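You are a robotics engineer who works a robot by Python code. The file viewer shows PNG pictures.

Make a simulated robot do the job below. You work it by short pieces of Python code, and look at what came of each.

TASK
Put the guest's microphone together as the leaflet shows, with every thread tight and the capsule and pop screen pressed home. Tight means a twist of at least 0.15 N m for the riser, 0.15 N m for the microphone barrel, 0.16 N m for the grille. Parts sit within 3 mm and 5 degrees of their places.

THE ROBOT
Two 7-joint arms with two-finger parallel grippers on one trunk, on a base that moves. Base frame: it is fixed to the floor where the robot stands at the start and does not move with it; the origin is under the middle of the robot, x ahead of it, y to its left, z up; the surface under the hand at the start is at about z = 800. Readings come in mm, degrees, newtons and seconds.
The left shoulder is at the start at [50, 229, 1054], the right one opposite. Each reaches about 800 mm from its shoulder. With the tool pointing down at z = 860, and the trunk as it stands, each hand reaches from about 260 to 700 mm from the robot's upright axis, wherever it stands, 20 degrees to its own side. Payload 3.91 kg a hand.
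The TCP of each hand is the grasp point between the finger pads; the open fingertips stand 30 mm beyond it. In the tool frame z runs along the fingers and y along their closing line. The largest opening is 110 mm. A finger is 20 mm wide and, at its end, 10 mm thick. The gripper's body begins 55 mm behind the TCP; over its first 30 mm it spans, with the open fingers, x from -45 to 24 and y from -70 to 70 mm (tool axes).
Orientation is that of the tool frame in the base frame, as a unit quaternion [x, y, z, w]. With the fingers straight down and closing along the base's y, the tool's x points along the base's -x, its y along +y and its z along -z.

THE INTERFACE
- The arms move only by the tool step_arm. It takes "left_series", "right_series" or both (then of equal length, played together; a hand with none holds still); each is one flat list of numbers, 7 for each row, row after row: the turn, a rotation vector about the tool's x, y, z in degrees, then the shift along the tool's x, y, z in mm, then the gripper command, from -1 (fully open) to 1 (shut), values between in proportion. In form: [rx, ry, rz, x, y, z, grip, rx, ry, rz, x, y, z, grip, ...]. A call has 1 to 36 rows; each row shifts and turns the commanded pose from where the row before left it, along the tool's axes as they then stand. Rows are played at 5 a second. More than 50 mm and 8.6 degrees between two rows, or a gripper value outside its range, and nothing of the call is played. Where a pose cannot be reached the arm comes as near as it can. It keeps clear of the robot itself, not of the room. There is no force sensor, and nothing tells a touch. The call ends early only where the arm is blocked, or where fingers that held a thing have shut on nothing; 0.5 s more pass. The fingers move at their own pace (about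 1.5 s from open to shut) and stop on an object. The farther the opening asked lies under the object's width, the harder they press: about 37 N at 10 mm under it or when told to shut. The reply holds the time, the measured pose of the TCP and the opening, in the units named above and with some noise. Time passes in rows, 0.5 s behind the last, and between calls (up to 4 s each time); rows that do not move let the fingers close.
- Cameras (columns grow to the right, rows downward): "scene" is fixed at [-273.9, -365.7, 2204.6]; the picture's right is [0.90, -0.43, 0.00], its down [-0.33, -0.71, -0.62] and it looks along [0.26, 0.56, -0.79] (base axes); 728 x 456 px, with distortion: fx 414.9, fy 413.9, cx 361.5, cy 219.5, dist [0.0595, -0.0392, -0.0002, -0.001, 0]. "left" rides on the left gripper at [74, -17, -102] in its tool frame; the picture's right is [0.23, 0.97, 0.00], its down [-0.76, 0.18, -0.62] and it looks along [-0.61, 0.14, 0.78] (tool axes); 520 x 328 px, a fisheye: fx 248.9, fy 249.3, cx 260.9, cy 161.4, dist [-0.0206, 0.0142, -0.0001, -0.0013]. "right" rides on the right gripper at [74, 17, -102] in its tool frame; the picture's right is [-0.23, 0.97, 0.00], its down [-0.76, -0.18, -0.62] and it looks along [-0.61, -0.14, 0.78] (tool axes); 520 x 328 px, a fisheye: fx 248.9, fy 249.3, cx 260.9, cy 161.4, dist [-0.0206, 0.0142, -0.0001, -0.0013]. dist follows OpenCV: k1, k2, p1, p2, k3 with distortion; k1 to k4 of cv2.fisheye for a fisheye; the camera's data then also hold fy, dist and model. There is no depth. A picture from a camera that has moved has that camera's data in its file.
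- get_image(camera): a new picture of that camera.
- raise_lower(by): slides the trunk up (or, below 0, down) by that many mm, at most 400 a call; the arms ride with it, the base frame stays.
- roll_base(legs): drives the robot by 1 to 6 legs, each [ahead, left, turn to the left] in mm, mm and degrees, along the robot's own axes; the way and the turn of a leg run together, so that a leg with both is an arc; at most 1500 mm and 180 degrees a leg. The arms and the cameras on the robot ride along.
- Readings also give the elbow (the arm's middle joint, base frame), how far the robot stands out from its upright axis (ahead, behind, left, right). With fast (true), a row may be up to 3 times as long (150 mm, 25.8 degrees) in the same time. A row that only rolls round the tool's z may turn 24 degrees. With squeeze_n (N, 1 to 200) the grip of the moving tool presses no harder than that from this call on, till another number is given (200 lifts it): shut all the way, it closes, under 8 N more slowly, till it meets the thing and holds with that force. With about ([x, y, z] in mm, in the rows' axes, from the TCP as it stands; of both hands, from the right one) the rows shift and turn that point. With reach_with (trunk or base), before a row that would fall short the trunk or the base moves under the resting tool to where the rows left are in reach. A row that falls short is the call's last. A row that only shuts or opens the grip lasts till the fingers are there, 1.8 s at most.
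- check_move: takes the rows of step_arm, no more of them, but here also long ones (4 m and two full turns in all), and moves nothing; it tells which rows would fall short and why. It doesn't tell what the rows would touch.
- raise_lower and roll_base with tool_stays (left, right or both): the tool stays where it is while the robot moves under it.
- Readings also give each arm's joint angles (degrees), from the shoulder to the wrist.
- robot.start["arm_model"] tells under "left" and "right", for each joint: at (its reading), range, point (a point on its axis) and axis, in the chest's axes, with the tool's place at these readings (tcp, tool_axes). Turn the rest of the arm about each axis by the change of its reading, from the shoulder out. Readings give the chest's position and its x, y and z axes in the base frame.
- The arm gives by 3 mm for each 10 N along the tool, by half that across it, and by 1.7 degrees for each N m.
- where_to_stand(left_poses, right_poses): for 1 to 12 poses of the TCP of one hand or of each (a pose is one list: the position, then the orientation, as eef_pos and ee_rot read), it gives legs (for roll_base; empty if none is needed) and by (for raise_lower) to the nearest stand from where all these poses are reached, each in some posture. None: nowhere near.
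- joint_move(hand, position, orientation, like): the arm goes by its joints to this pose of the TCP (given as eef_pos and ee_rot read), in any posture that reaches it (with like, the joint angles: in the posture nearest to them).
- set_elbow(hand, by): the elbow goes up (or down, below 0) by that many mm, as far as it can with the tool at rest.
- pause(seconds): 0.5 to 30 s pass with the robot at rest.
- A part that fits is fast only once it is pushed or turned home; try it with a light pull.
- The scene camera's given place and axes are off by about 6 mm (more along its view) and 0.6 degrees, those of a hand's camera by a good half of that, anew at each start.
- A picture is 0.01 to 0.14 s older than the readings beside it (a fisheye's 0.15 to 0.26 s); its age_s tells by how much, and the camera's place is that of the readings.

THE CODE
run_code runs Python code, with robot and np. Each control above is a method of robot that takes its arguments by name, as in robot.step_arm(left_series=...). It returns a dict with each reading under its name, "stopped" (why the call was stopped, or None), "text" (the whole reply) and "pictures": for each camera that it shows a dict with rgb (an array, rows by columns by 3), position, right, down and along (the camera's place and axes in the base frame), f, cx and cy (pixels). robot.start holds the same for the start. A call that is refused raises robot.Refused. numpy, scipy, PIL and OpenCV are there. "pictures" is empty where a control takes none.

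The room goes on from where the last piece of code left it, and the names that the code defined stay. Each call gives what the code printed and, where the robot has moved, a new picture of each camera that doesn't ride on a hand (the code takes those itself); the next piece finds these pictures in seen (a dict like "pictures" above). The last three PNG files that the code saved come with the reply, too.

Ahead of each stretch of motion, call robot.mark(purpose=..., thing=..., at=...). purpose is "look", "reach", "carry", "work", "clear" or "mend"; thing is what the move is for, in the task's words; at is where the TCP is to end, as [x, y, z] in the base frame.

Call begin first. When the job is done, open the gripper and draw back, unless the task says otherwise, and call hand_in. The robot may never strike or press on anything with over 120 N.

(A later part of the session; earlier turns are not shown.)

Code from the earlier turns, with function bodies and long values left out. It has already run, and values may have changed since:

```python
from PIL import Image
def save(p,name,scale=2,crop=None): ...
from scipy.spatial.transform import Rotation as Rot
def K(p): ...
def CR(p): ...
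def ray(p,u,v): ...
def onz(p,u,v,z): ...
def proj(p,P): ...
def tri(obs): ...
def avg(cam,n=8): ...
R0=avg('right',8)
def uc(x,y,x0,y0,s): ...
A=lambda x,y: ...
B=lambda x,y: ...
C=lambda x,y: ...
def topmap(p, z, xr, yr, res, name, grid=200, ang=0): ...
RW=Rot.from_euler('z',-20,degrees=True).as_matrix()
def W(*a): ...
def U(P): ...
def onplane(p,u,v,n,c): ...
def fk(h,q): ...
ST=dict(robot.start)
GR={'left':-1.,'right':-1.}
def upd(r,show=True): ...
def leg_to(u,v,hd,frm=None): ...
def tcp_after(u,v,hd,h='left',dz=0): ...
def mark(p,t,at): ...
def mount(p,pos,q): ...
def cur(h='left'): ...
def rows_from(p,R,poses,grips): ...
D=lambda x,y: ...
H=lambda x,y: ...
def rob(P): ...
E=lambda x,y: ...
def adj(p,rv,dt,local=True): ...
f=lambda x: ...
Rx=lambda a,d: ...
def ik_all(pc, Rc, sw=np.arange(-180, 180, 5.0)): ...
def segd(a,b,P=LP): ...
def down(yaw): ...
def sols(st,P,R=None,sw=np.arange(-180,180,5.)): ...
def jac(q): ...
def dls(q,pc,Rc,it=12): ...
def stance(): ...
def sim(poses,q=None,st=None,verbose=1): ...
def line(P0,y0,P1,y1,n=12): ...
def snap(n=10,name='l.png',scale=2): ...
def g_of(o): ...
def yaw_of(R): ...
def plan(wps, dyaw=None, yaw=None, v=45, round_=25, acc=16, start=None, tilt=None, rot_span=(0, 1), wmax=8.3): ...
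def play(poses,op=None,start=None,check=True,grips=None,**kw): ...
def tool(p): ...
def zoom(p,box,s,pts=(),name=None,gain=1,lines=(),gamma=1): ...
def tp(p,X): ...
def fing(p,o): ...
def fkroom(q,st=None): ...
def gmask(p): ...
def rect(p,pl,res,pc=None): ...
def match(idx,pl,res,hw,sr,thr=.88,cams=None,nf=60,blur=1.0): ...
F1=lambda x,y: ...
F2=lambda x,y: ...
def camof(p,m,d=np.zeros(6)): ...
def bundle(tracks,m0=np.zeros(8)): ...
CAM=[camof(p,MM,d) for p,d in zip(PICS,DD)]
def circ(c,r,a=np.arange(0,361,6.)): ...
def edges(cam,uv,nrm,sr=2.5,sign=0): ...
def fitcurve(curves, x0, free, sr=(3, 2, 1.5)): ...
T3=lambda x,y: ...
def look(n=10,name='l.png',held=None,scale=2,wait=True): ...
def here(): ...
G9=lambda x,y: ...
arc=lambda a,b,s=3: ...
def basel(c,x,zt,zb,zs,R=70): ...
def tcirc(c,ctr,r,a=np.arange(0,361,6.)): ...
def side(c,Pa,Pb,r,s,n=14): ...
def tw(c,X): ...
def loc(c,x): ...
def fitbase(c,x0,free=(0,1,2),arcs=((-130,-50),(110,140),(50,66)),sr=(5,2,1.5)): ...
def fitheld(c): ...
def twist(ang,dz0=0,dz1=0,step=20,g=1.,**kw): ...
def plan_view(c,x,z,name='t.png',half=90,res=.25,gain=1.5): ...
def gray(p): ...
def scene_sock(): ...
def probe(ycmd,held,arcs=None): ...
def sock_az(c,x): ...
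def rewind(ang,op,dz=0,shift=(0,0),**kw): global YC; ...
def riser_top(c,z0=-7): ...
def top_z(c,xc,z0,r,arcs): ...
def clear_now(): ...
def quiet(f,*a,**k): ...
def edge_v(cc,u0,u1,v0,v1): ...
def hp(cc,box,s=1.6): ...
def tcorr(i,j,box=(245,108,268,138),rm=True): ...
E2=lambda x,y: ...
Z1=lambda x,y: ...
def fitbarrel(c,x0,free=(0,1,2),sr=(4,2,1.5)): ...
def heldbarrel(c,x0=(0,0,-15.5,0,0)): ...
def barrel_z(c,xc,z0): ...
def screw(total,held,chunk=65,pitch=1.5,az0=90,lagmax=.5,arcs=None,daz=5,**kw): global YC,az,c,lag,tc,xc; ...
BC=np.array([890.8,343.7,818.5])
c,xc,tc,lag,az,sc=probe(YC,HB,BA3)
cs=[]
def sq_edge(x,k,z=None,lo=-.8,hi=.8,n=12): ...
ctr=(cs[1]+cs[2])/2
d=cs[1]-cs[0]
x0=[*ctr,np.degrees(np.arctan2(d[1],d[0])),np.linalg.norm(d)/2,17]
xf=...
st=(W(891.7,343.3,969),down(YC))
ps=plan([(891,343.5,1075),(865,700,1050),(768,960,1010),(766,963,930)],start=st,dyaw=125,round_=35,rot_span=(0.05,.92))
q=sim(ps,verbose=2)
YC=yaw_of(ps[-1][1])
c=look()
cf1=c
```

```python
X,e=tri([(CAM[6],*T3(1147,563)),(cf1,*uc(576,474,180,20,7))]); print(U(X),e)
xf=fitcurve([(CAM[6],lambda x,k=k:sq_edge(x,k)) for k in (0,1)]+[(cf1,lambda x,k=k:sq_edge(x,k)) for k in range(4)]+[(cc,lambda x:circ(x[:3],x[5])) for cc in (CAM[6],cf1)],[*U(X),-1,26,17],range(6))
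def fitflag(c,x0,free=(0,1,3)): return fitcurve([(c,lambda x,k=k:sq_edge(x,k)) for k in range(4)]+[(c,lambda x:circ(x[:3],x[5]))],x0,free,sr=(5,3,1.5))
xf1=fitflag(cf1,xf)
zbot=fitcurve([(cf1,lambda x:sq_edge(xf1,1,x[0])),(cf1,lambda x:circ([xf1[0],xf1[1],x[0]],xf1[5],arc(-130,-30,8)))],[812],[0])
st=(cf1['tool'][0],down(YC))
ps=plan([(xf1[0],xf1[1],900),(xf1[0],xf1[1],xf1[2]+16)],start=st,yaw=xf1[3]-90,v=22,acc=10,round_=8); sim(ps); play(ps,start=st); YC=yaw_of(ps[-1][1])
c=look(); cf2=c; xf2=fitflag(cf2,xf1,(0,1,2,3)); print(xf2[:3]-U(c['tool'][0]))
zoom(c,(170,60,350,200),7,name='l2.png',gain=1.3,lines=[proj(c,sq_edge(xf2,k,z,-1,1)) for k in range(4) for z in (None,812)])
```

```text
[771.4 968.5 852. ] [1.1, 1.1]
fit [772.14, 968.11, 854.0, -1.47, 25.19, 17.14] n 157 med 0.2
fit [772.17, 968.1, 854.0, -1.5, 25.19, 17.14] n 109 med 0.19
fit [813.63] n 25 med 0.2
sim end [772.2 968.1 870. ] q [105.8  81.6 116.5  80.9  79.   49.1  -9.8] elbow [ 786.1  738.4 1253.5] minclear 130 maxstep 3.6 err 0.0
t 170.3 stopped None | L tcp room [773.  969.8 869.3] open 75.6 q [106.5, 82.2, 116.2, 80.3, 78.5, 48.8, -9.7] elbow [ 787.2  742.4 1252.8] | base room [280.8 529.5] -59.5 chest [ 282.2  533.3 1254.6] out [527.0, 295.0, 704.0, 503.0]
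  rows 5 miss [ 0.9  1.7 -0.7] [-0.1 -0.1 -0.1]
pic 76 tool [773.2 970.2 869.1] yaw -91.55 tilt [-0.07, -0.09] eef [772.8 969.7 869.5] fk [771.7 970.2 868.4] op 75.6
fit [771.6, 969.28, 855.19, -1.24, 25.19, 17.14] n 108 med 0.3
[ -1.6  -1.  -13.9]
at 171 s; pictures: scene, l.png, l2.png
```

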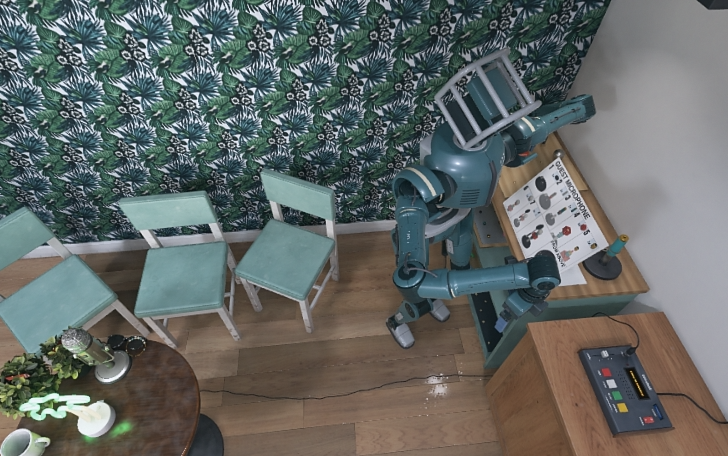

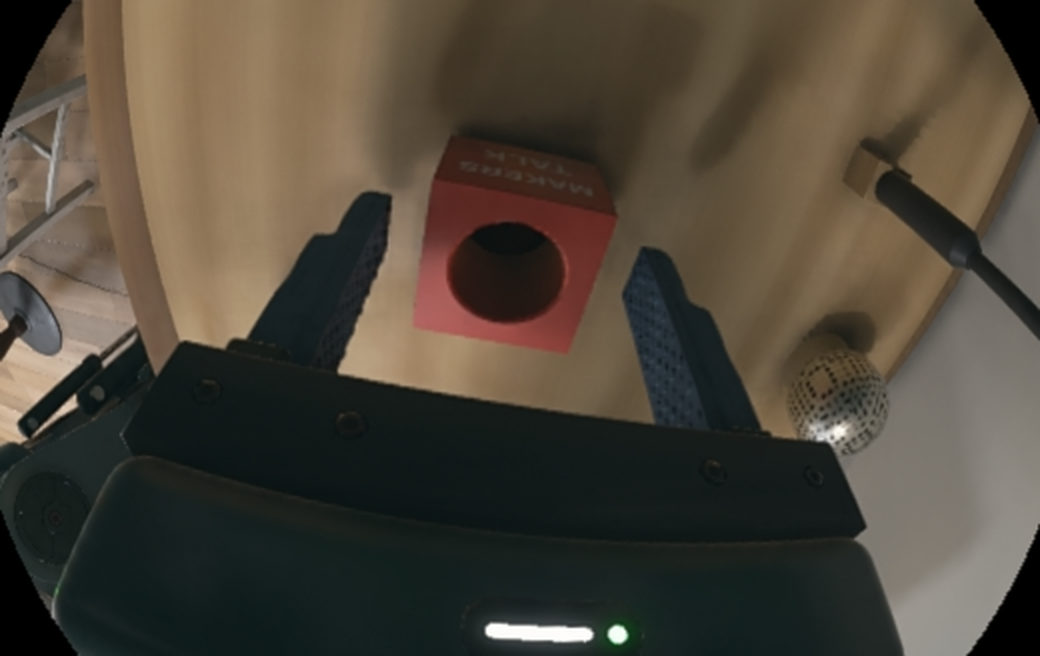

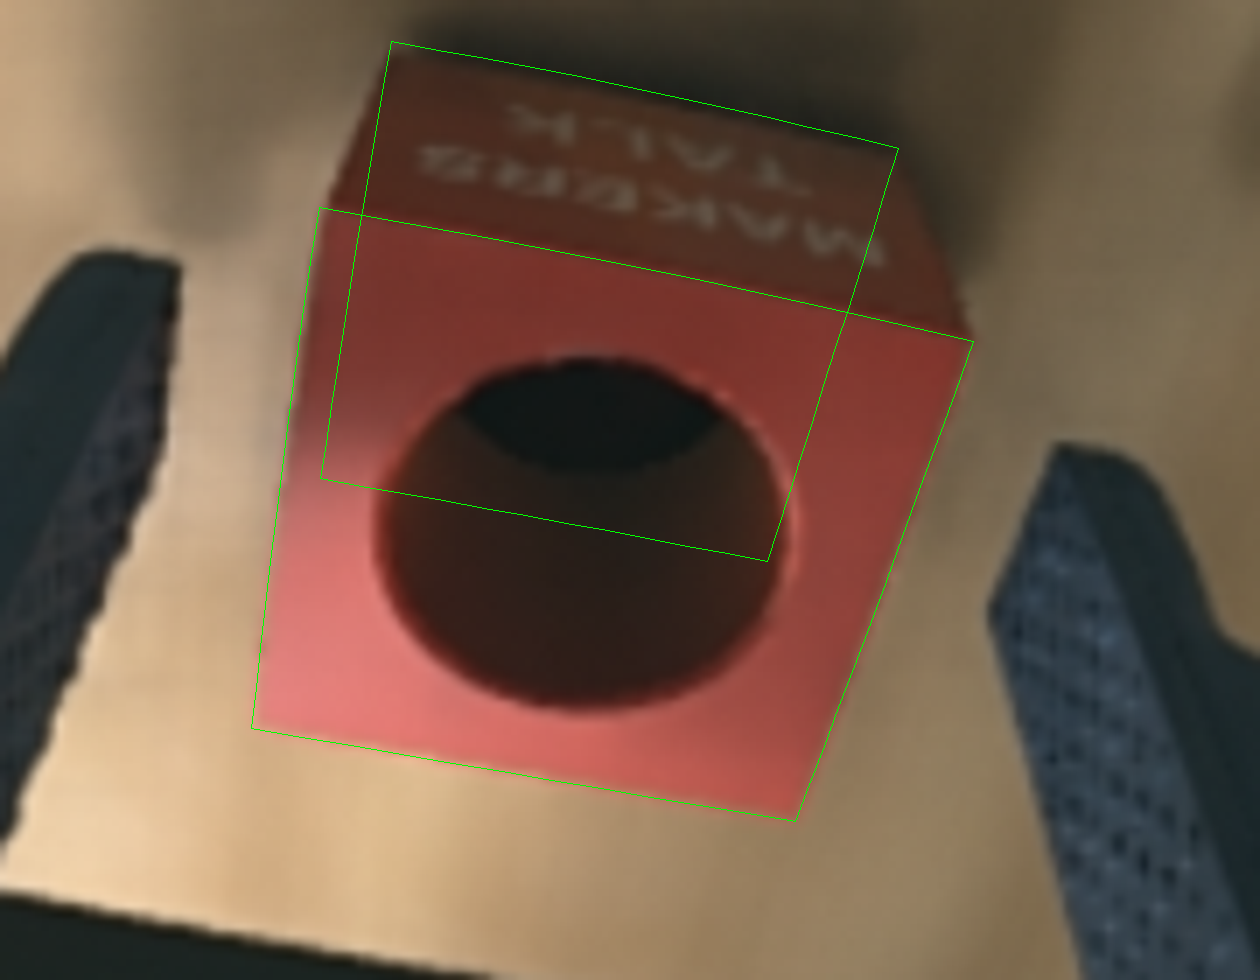

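```python
st=(cf2['tool'][0],down(YC))
ps=plan([(xf2[0],xf2[1],xf2[2]+2)],start=st,v=8,acc=5,yaw=-91.3)
play(ps+[ps[-1]],start=st,grips=[g_of(62)]*len(ps)+[1.],squeeze_n=20); YC=-91.3
c=look(held=(36,45),wait=False); xf3=fitflag(c,xf2,(0,1,2,3)); fin=c['tool'][1].inv().apply(W(xf3[:3])-c['tool'][0]); print('in tool',fin,xf3[3]-yaw_of(c['tool'][1]))
assert 46<ST['left_opening']<53
mark('carry','flag cube',W(BC[0],BC[1],959))
st=(W(771.5,968.8,856),down(YC))
ps=plan([(772,966,1010),(865,700,1090),(BC[0],BC[1],1125)],start=st,yaw=-118,round_=35,rot_span=(.2,.9)); sim(ps); play(ps,start=st); YC=-118
c=look(held=(36,45)); cf4=c
xc=fitbase(c,[*BC,69.1,802],arcs=((-130,-60),(60,110)),sr=(8,4,2,1.5)); print(sock_az(c,xc)); st=loc(c,xc)
zoom(c,(180,0,340,200),6,name='l2.png',gain=1.5,lines=[proj(c,circ([xc[0],xc[1],xc[2]+z-BC[2]],r)) for z,r in((818.5,69.1),(917,21.1),(990,13.5))])
```

```text
t 172.7 stopped None | L tcp room [769.8 967.5 855.7] open 50.1 q [107.4, 83.6, 117.9, 79.5, 77.2, 46.3, -9.6] elbow [ 783.4  747.6 1249.4] | base room [280.7 529.5] -59.5 chest [ 282.2  533.3 1254.6] out [527.0, 295.0, 702.0, 503.0]
  rows 4 miss [-1.8 -1.7 -1.5] [-0.1 -0.1 -0.3]
pic 77 tool [771.8 966.7 856.7] yaw -91.62 tilt [-0.06, -0.2] eef [769.8 967.5 855.7] fk [771.1 967.8 856.6] op 50.1
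fit [771.37, 967.96, 854.89, -1.55, 25.19, 17.14] n 100 med 0.31
in tool [ 1.2 -0.5  1.8] 90.07065911004428
sim end [ 890.7  343.5 1125. ] q [100.  -17.5  92.5  86.8  80.5  91.1  52.4] elbow [ 591.8  312.6 1306. ] minclear 70 maxstep 8.3 err 0.1
t 177.3 stopped None | L tcp room [ 885.4  342.4 1120.4] open 50.1 q [99.3, -18.6, 92.3, 88.1, 80.7, 90.9, 52.0] elbow [ 584.7  307.1 1302.5] | base room [280.7 529.5] -59.5 chest [ 282.1  532.8 1254.6] out [530.0, 295.0, 501.0, 503.0]
  rows 21 miss [-5.3 -1.1 -4.6] [ 0.6  0.  -0.3]
pic 78 tool [ 886.2  343.5 1120.6] yaw -118.15 tilt [0.39, 0.08] eef [ 885.6  342.5 1120.5] fk [ 885.1  343.7 1120.4] op 50.1
fit [888.77, 345.47, 817.88, 69.1, 802.0] n 41 med 0.1
(62.5, 55)
tool by base [ 888.1  341.4 1121.2]
at 178 s; pictures: scene, l.png, l2.png
```

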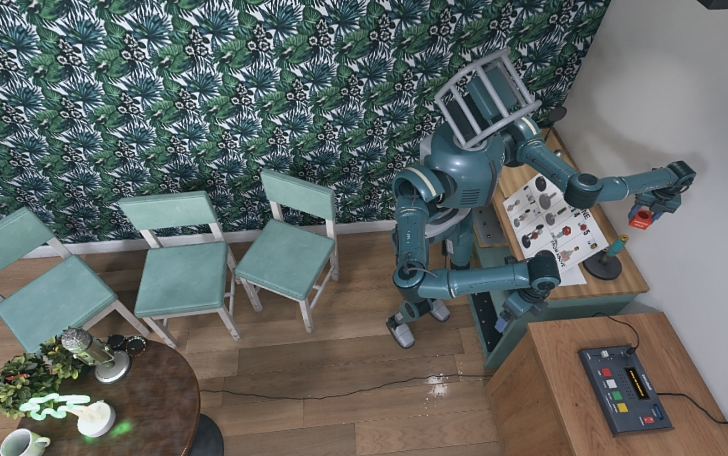

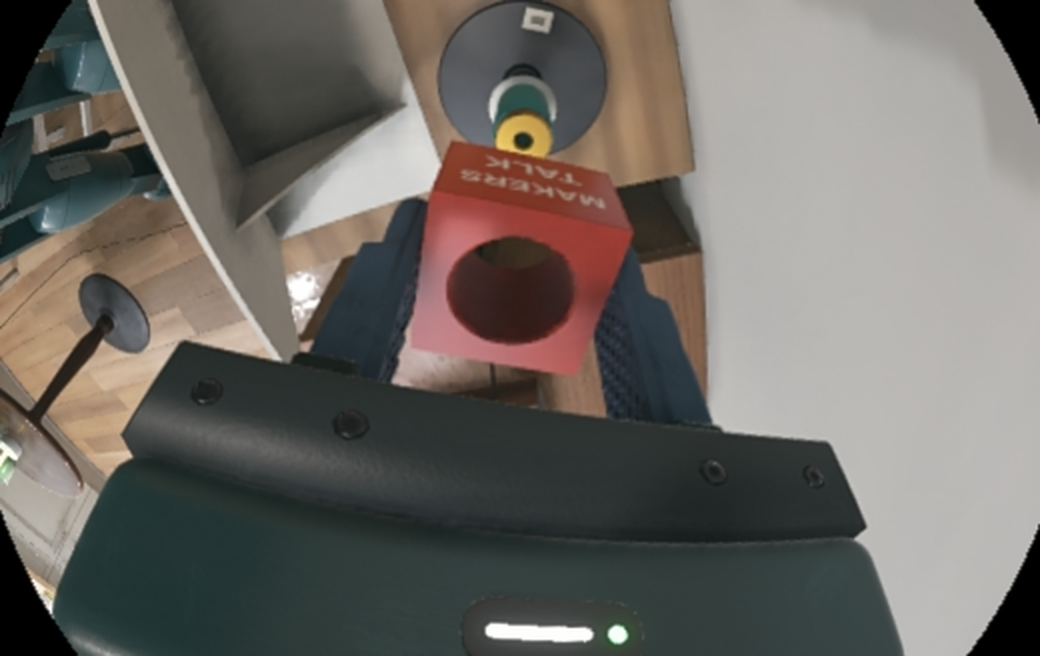

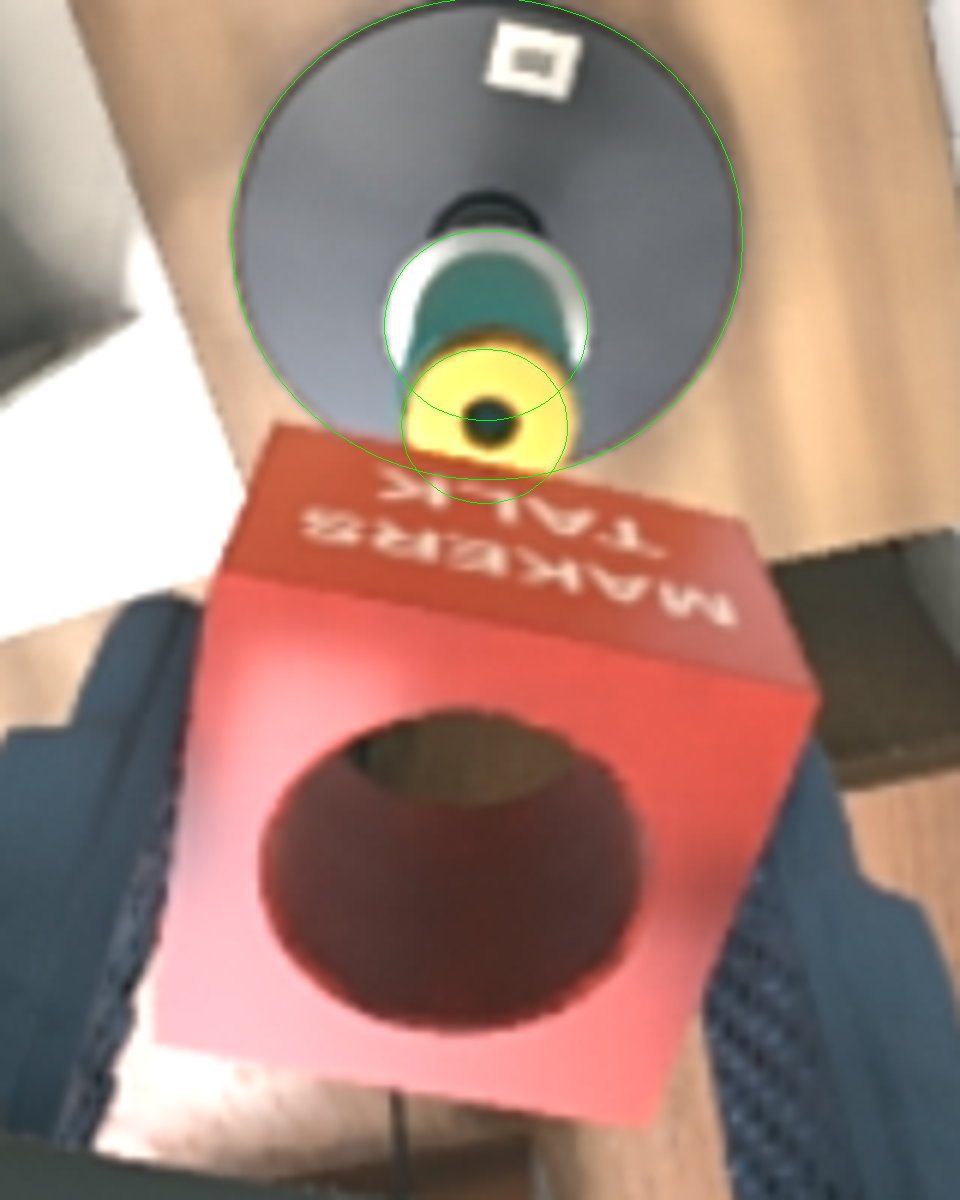

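```python
xf4=fitflag(c,[*U(tw(c,fin)),yaw_of(c['tool'][1])+90,*xf[4:]],(0,1,2,3)); fin=c['tool'][1].inv().apply(W(xf4[:3])-c['tool'][0]); print(fin)
BT=np.array([BC[0]+1,BC[1],990.3]); YC=-117.7
tgt=BT[:2]-U(down(YC).apply([fin[0],fin[1],0]))[:2]; print(tgt)
ps=plan([(*tgt,1038)],start=st,yaw=YC,v=25,acc=10); play(ps,start=st)
c=look(held=(36,45)); cf5=c
FA=((-135,-80),(75,120))
xc=fitbase(c,[*BC,69.1,802],arcs=FA,sr=(8,4,2,1.5)); print(sock_az(c,xc)); st=loc(c,xc)
zoom(c,(180,0,340,200),6,name='l2.png',gain=1.5,lines=[proj(c,circ([xc[0]+d,xc[1],xc[2]+z-BC[2]],r)) for z,r,d in((818.5,69.1,0),(917,21.1,.6),(990.3,13.5,1))])
```

```text
fit [886.35, 344.63, 1118.56, -28.21, 25.19, 17.14] n 104 med 0.25
[ 1.1 -0.4  2.1]
[891.5 342.3]
t 179.5 stopped None | L tcp room [ 890.1  340.6 1036.4] open 50.1 q [92.4, -17.9, 98.2, 87.8, 87.5, 82.3, 51.8] elbow [ 589.8  307.2 1264.7] | base room [280.8 529.5] -59.5 chest [ 282.   532.9 1254.1] out [534.0, 295.0, 503.0, 503.0]
  rows 6 miss [-1.4 -1.7 -1.6] [-0.  -0.3 -0.4]
pic 79 tool [ 889.4  341.3 1037.1] yaw -118.12 tilt [-0.01, -0.21] eef [ 890.2  340.7 1036.4] fk [ 889.3  340.3 1036.2] op 50.1
fit [887.76, 346.62, 818.03, 69.1, 802.0] n 35 med 0.1
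(63.0, 71)
tool by base [ 892.3  338.1 1037.6]
at 180 s; pictures: scene, l.png, l2.png
```

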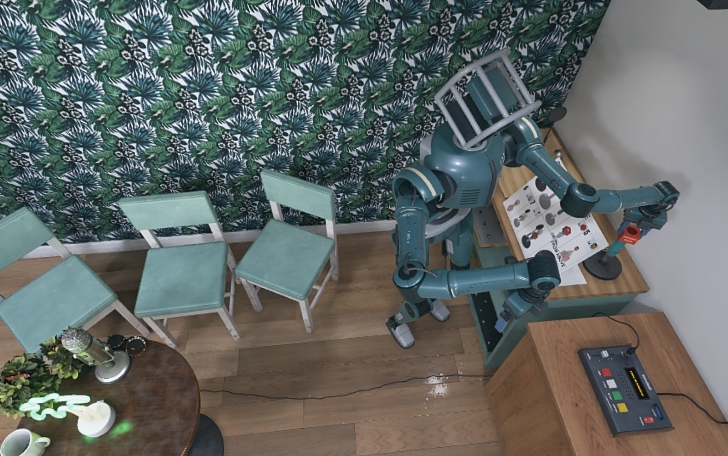

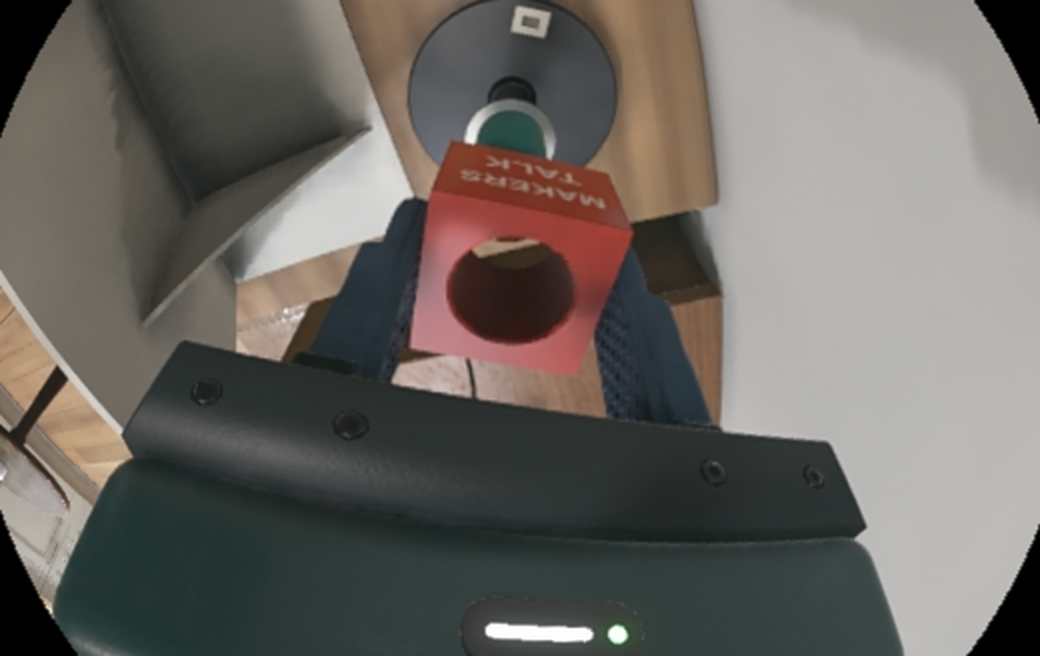

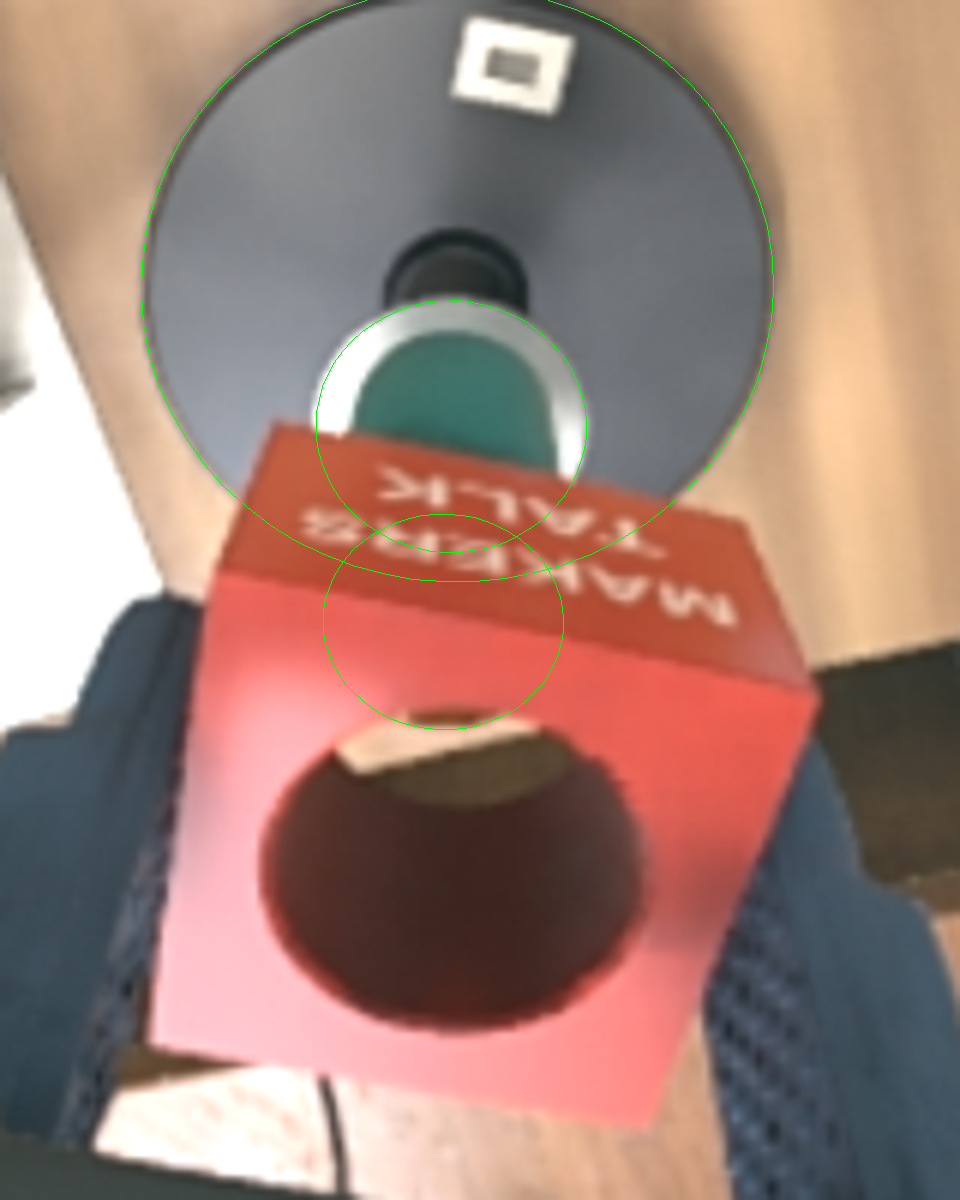

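```python
BC=np.array([888.4,345.8,818.5]); st=loc(c,xc); st=(st[0],down(-118)); YC=-118
BT=np.array([BC[0]+.8,BC[1],990.3]); tgt=BT[:2]-U(down(YC).apply([fin[0],fin[1],0]))[:2]; t=U(st[0])
ps=[(W(*((tgt+t[:2])/2),1036.8),down(YC)),(W(*tgt,1035),down(YC)),(W(*tgt,1030.5),down(YC)),(W(*tgt,1026.5),down(YC))]; play(ps,start=st)
c=look(held=(36,45)); cf6=c
xc=fitbase(c,[*BC,69.1,802],arcs=FA,sr=(8,4,2,1.5)); st=loc(c,xc); print(tgt)
y=YC+13
xk=fitcurve([(c,lambda x:circ([x[0],x[1],xc[2]+917-818.5],21.14,y+arc(110,265,5)))],xc[:2],(0,1)); print('collar',xk-xc[:2]+BC[:2])
zoom(c,(180,0,340,200),6,name='l2.png',gain=1.5,lines=[proj(c,circ([xc[0]+d,xc[1],xc[2]+z-BC[2]],r)) for z,r,d in((818.5,69.1,0),(917,21.1,.5),(990.3,13.5,.8))])
```

```text
tool by base [ 890.   340.4 1037.6]
t 181.1 stopped None | L tcp room [ 887.9  343.4 1027.8] open 50.1 q [91.6, -18.0, 98.7, 88.6, 88.3, 81.6, 51.0] elbow [ 590.6  306.2 1260.3] | base room [280.7 529.5] -59.5 chest [ 282.1  532.8 1254.1] out [530.0, 295.0, 504.0, 503.0]
  rows 4 miss [-1.1 -1.3  1.3] [ 0.1 -0.2 -0.1]
pic 80 tool [ 889.3  343.7 1028.7] yaw -117.97 tilt [-0.02, -0.34] eef [ 888.1  343.5 1027.9] fk [ 887.4  344.2 1027.4] op 50.1
fit [889.84, 345.08, 817.87, 69.1, 802.0] n 34 med 0.14
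tool by base [ 887.9  344.4 1029.3]
[889.  344.6]
fit [890.11, 345.37] n 31 med 0.11
collar [888.7 346.1]
at 182 s; pictures: scene, l.png, l2.png
```

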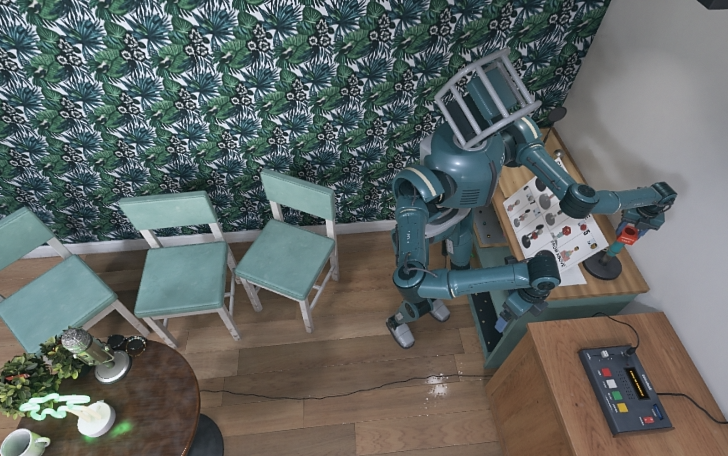

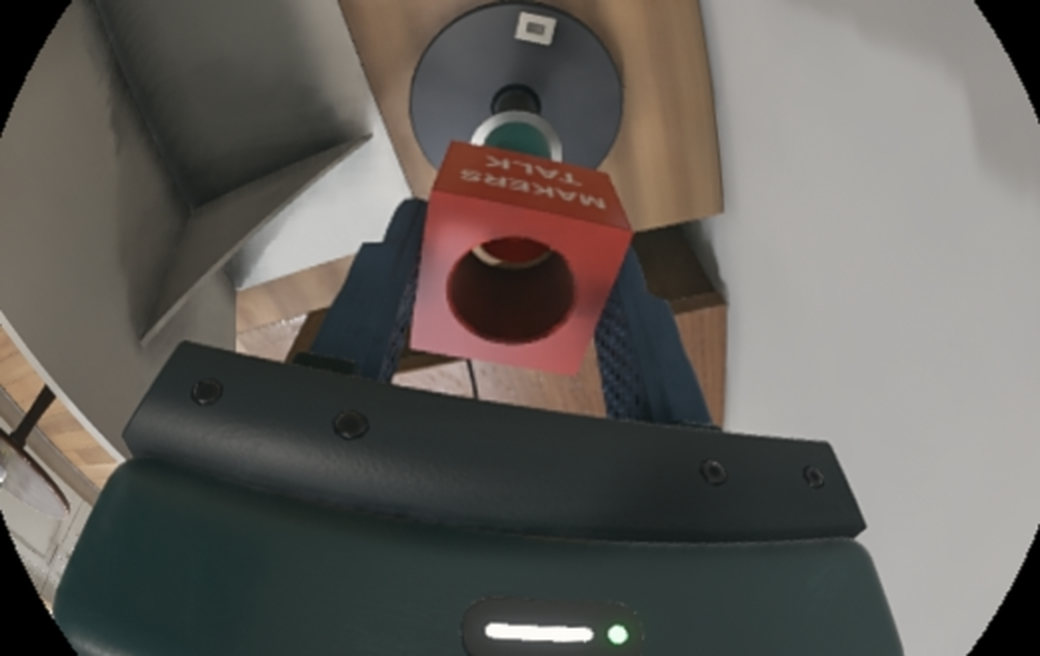

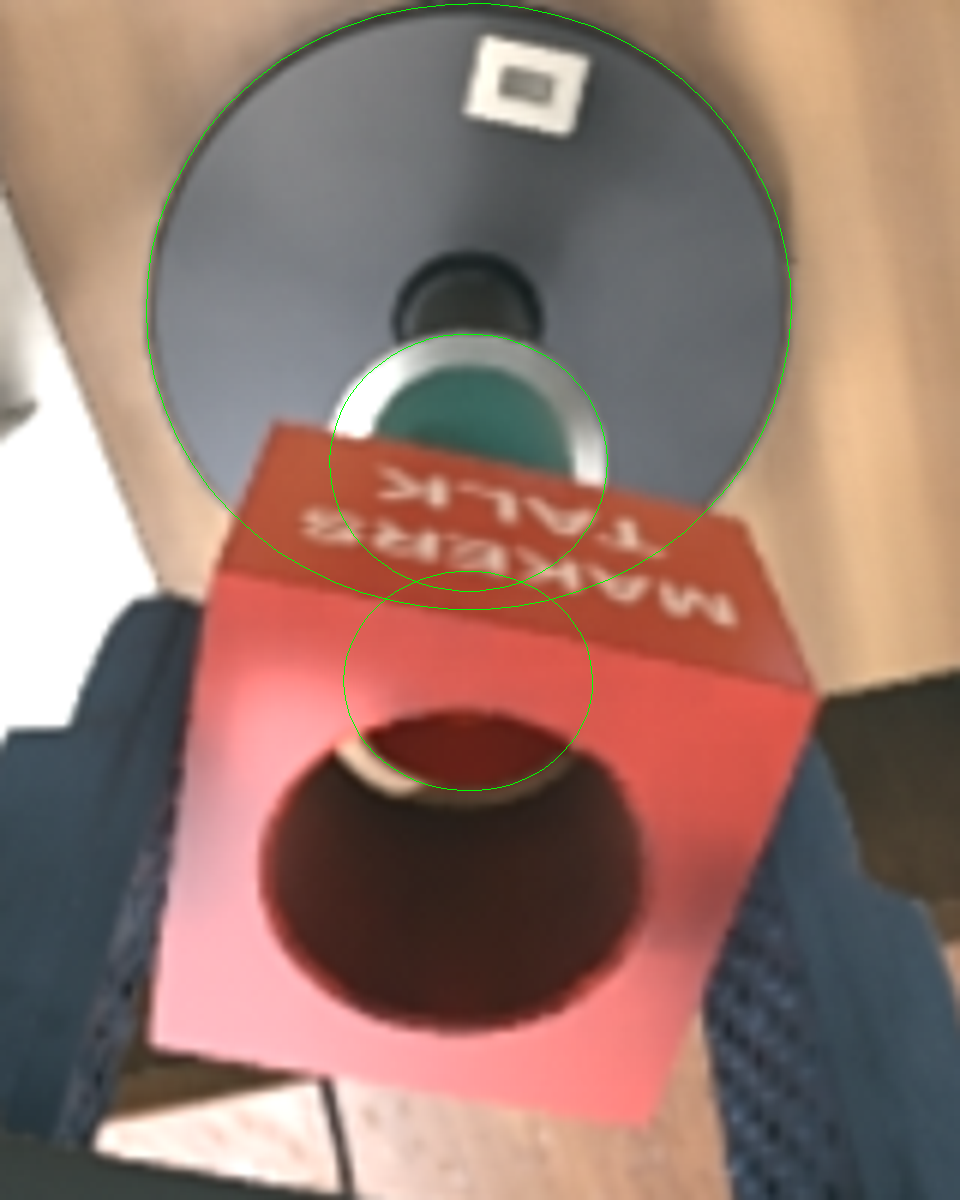

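```python
st=(st[0],down(YC)); tgt=np.array([888.7,344.7])
ps=[(W(*tgt,z),down(YC)) for z in (1026,1023,1020,1016,1011)]; play(ps,start=st)
c=look(held=(36,45),wait=False)
xc=fitbase(c,[*BC,69.1,802],arcs=FA,sr=(8,4,2,1.5)); st=loc(c,xc); t=U(st[0])
x_=fitflag(c,[*U(tw(c,fin)),yaw_of(c['tool'][1])+90,*xf[4:]],(0,1,2,3)); f2=c['tool'][1].inv().apply(W(x_[:3])-c['tool'][0]); print(f2)
assert c['eef'][2]<1014.5 and abs(f2[2]-fin[2])<1.5
st=(W(*tgt,1011),down(YC))
ps=plan([(*tgt,958.5)],start=st,v=10,acc=4); play(ps,start=st)
c=look(held=(36,45))
xc=fitbase(c,[*BC,69.1,802],arcs=((-140,-100),(95,130)),sr=(8,4,2,1.5)); st=loc(c,xc); print(sock_az(c,xc))
x_=fitcurve([(c,lambda x,k=k:sq_edge(x,k)) for k in (0,1,2)],[*U(tw(c,fin)),yaw_of(c['tool'][1])+90,*xf[4:]],(0,1,2,3)); print(c['tool'][1].inv().apply(W(x_[:3])-c['tool'][0]),'flag top',x_[:3]-xc[:3]+BC)
```

```text
t 182.9 stopped None | L tcp room [ 888.3  344.6 1010.2] open 50.1 q [89.9, -17.5, 99.7, 88.0, 89.8, 80.0, 50.9] elbow [ 592.5  305.7 1251.1] | base room [280.8 529.5] -59.5 chest [ 282.2  532.8 1254.1] out [530.0, 295.0, 505.0, 503.0]
  rows 5 miss [-0.4 -0.1 -0.8] [ 0.1 -0.2 -0.1]
pic 81 tool [ 889.8  345.9 1010. ] yaw -118.09 tilt [-0.1, -0.23] eef [ 888.3  344.6 1010.2] fk [ 888.8  345.2 1009.5] op 50.1
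fit [888.85, 346.4, 814.77, 69.1, 802.0] n 35 med 0.09
tool by base [ 889.4  345.3 1013.8]
fit [890.14, 347.22, 1008.24, -28.08, 25.19, 17.14] n 104 med 0.22
[ 1.3 -0.4  1.8]
t 184.9 stopped None | L tcp room [889.1 344.6 956.7] open 50.1 q [84.9, -16.3, 102.6, 85.3, 93.9, 75.4, 51.9] elbow [ 599.9  311.1 1222.8] | base room [280.8 529.5] -59.5 chest [ 282.1  532.8 1254.1] out [530.0, 295.0, 505.0, 503.0]
  rows 8 miss [ 0.4 -0.1 -1.8] [-0.  -0.2  0.3]
pic 82 tool [889.2 345.6 958.6] yaw -117.58 tilt [-0.04, -0.16] eef [888.9 344.7 956.9] fk [888.5 345.2 957.1] op 50.1
fit [888.89, 346.34, 818.49, 69.1, 802.0] n 26 med 0.1
tool by base [888.7 345.1 958.6]
(63.0, 77)
fit [889.5, 346.74, 956.37, -27.48, 25.19, 17.14] n 35 med 0.27
[ 1.1 -0.2  2.2] flag top [889.  346.2 956.4]
at 185 s; pictures: scene, l.png
```

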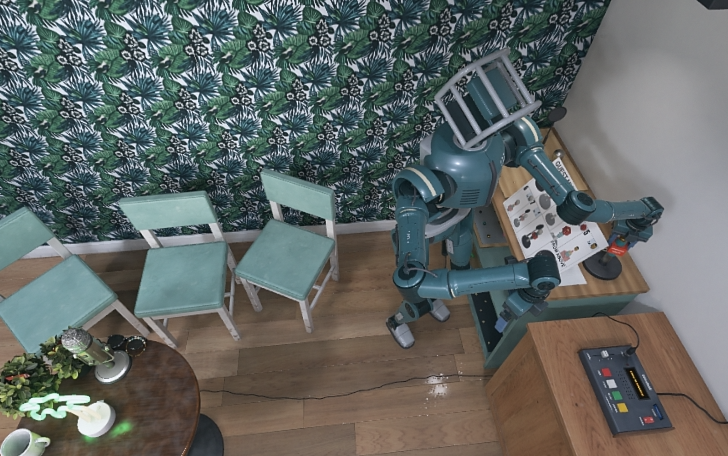

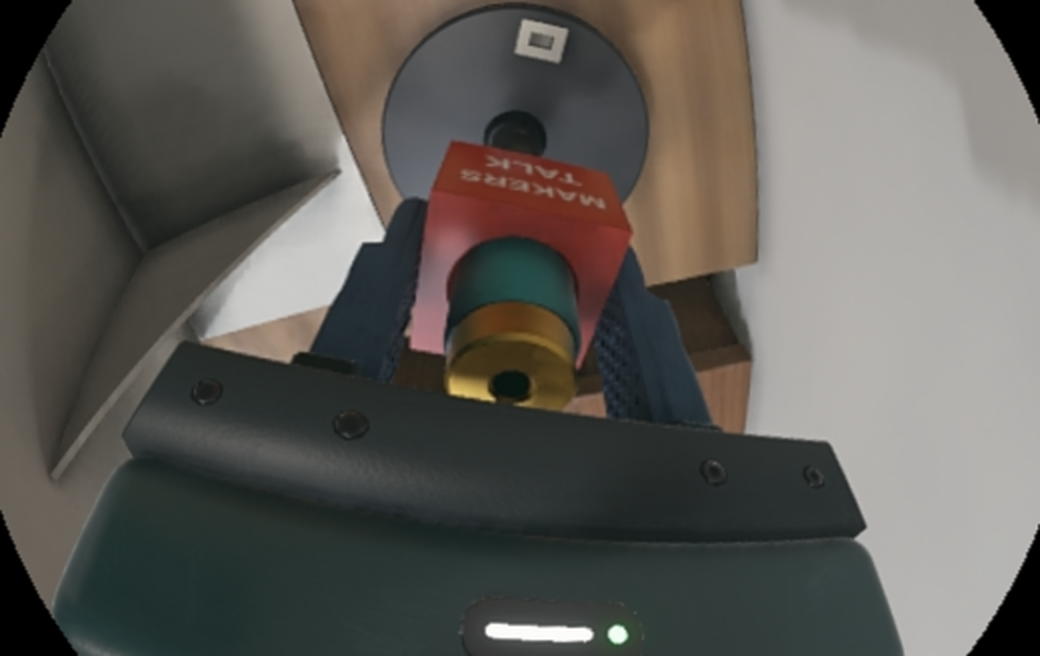

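```python
g0=1.;g1=g_of(66)
upd(robot.step_arm(left_series=[0,0,0,0,0,1.5,1, 0,0,0,0,0,0,g1])); GR['left']=g1
c=look(held=(36,45))
xc=fitbase(c,[*BC,69.1,802],arcs=((-140,-100),(95,130)),sr=(8,4,2,1.5)); st=loc(c,xc); print(sock_az(c,xc))
x_=fitcurve([(c,lambda x,k=k:sq_edge(x,k)) for k in (0,1,2)],[*U(tw(c,fin)),yaw_of(c['tool'][1])+90,*xf[4:]],(0,1,2,3),sr=(5,3,1.5)); print(c['tool'][1].inv().apply(W(x_[:3])-c['tool'][0]),'flag top',x_[:3]-xc[:3]+BC)
Image.fromarray(np.hstack([zoom(CAM[7],(370,118,425,178),10,gain=1.6),zoom(CAM[8],(375,128,430,188),10,gain=1.6),zoom(CAM[2],(448,0,481,36),17,gain=1.4)[:600]])).save('l2.png')
Image.fromarray(np.hstack([zoom(CAM[3],(112,20,190,100),9)[::-1,::-1],zoom(R0,(450,205,510,285),9,gain=1.3)[::-1,::-1]])).save('l0.png')
```

```text
t 186.1 stopped None | L tcp room [889.6 344.5 955.8] open 65.7 q [84.8, -16.3, 102.7, 85.2, 94.0, 75.4, 51.9] elbow [ 598.   310.4 1223.5] | base room [280.8 529.5] -59.5 chest [ 282.   532.9 1254.1] out [530.0, 295.0, 505.0, 503.0]
pic 83 tool [888.9 344.2 956.4] yaw -117.63 tilt [-0.0, -0.19] eef [889.7 344.7 955.8] fk [888.2 344.7 955.8] op 65.7
fit [888.74, 345.14, 817.33, 69.1, 802.0] n 26 med 0.09
tool by base [888.6 344.9 957.6]
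(62.5, 80)
fit [889.4, 345.26, 955.19, -27.51, 25.19, 17.14] n 35 med 0.19
[ 1.1 -0.1  1.3] flag top [889.1 345.9 956.4]
at 187 s; pictures: scene, l.png, l2.png, l0.png
```

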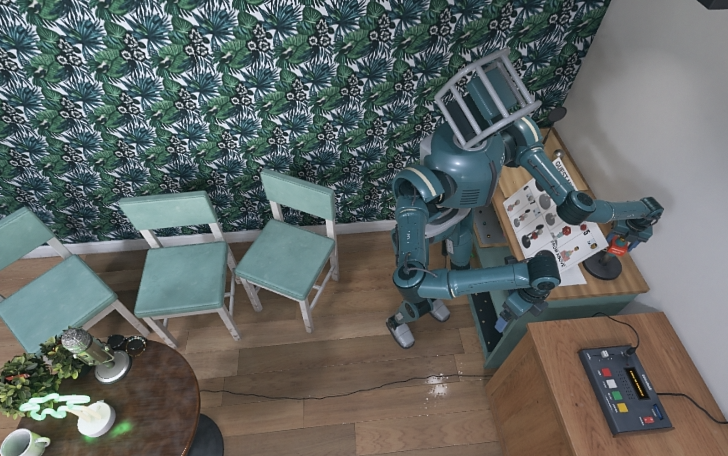

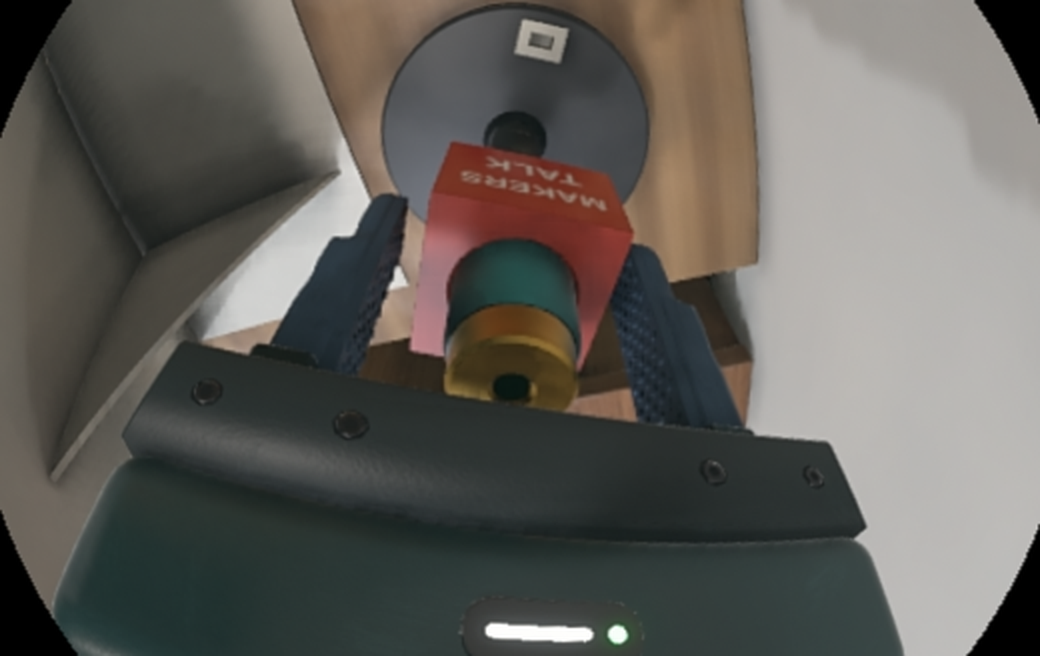

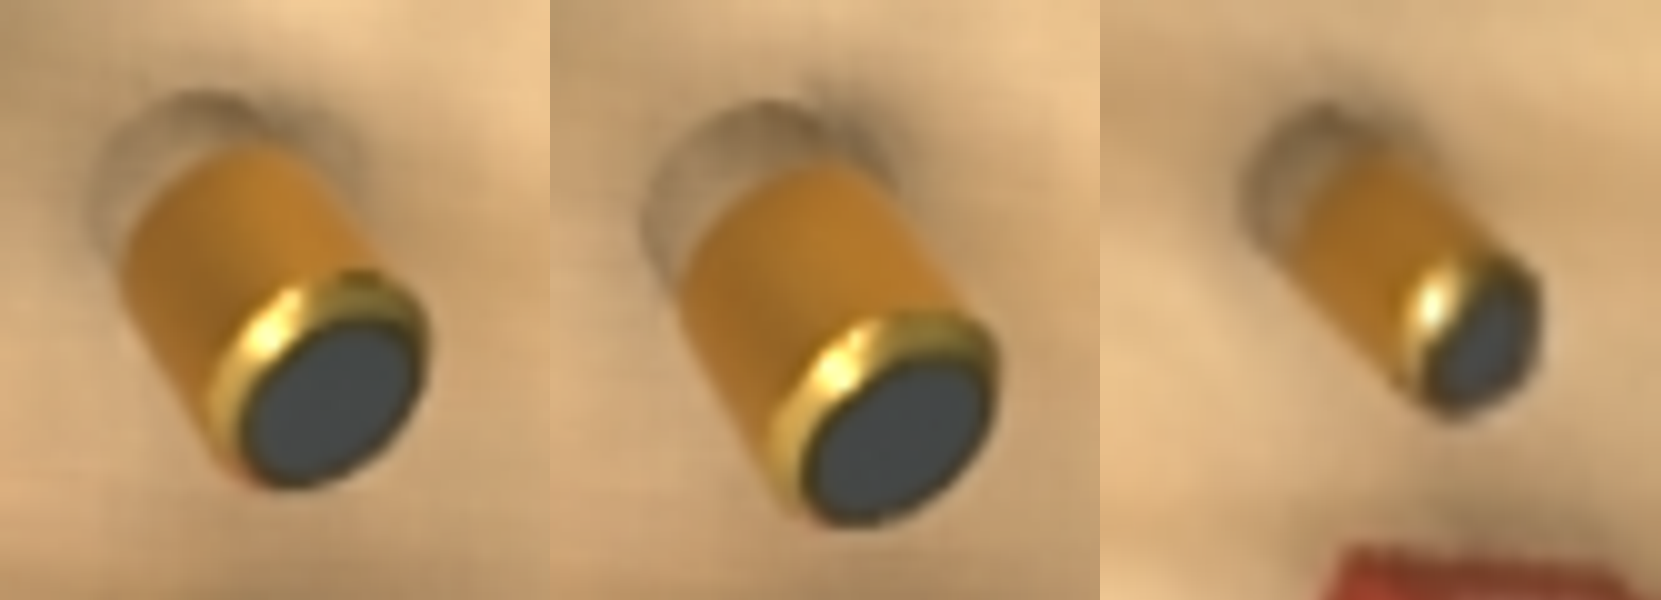

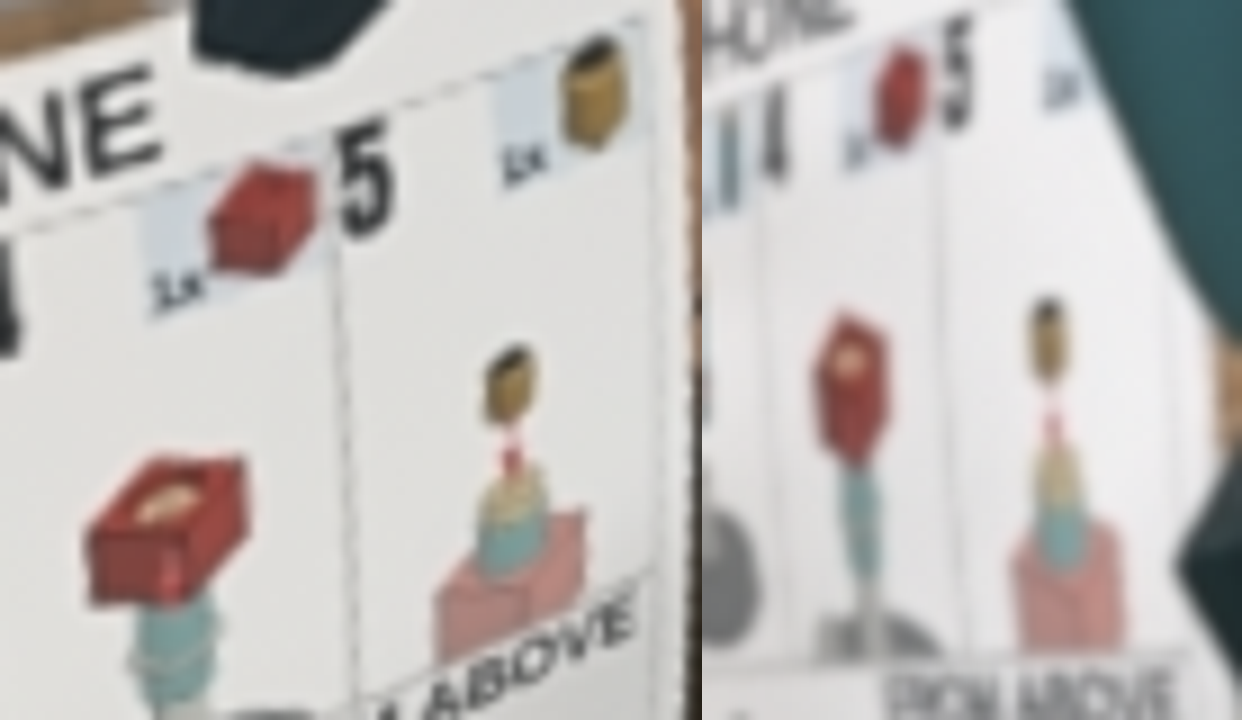

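```python
mark('reach','capsule',W(698,920,854))
st=(W(888.8,344.7,956.5),Rot.from_rotvec(W(0,-.1,0),degrees=True)*down(-117.65))
ps=plan([(889,345,1075),(862,700,1050),(700,918,1010),(697.5,919.5,915)],start=st,yaw=-70,round_=35,rot_span=(0.15,.85)); q=sim(ps)
sim(line((698,920,915),-70,(698,920,854),-70,4),q)
t=robot.check_move(left_series=rows_from(*st,ps+line((698,920,915),-70,(698,920,854),-70,4),[g_of(66)]*(len(ps)+4)))['text']; print(t); assert 'every row' in t
play(ps,start=st,grips=[g_of(66)]*5+[g_of(42)]*(len(ps)-5)); YC=-70
c=look(); cc1=c
zoom(c,(200,50,320,150),9,name='l2.png',gain=1.4,lines=[proj(c,circ((697.7,919.8,841),7.5))])
```

```text
sim end [697.5 919.5 915. ] q [ 93.2  70.  116.4 106.5  97.9  61.6  -8.8] elbow [ 806.5  679.8 1250.1] minclear 39 maxstep 7.6 err 0.0
sim end [698. 920. 854.] q [ 94.6  78.  127.8  99.6  97.4  48.2 -10.6] elbow [ 794.1  718.9 1245.7] minclear 109 maxstep 3.5 err 0.0
every row is in reach
t 191.4 stopped None | L tcp room [700.8 918.5 909.9] open 41.5 q [94.0, 70.7, 117.0, 105.7, 97.5, 60.3, -8.6] elbow [ 804.2  682.1 1252.9] | base room [280.8 529.5] -59.5 chest [ 282.   532.9 1254.6] out [527.0, 295.0, 615.0, 503.0]
  rows 22 miss [ 3.3 -1.  -5.1] [-0.2  0.1 -0.2]
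pic 84 tool [699.  918.8 911.8] yaw -70.13 tilt [-0.11, 0.05] eef [700.7 918.5 910.4] fk [698.4 919.  910.1] op 41.5
at 192 s; pictures: scene, l.png, l2.png
```

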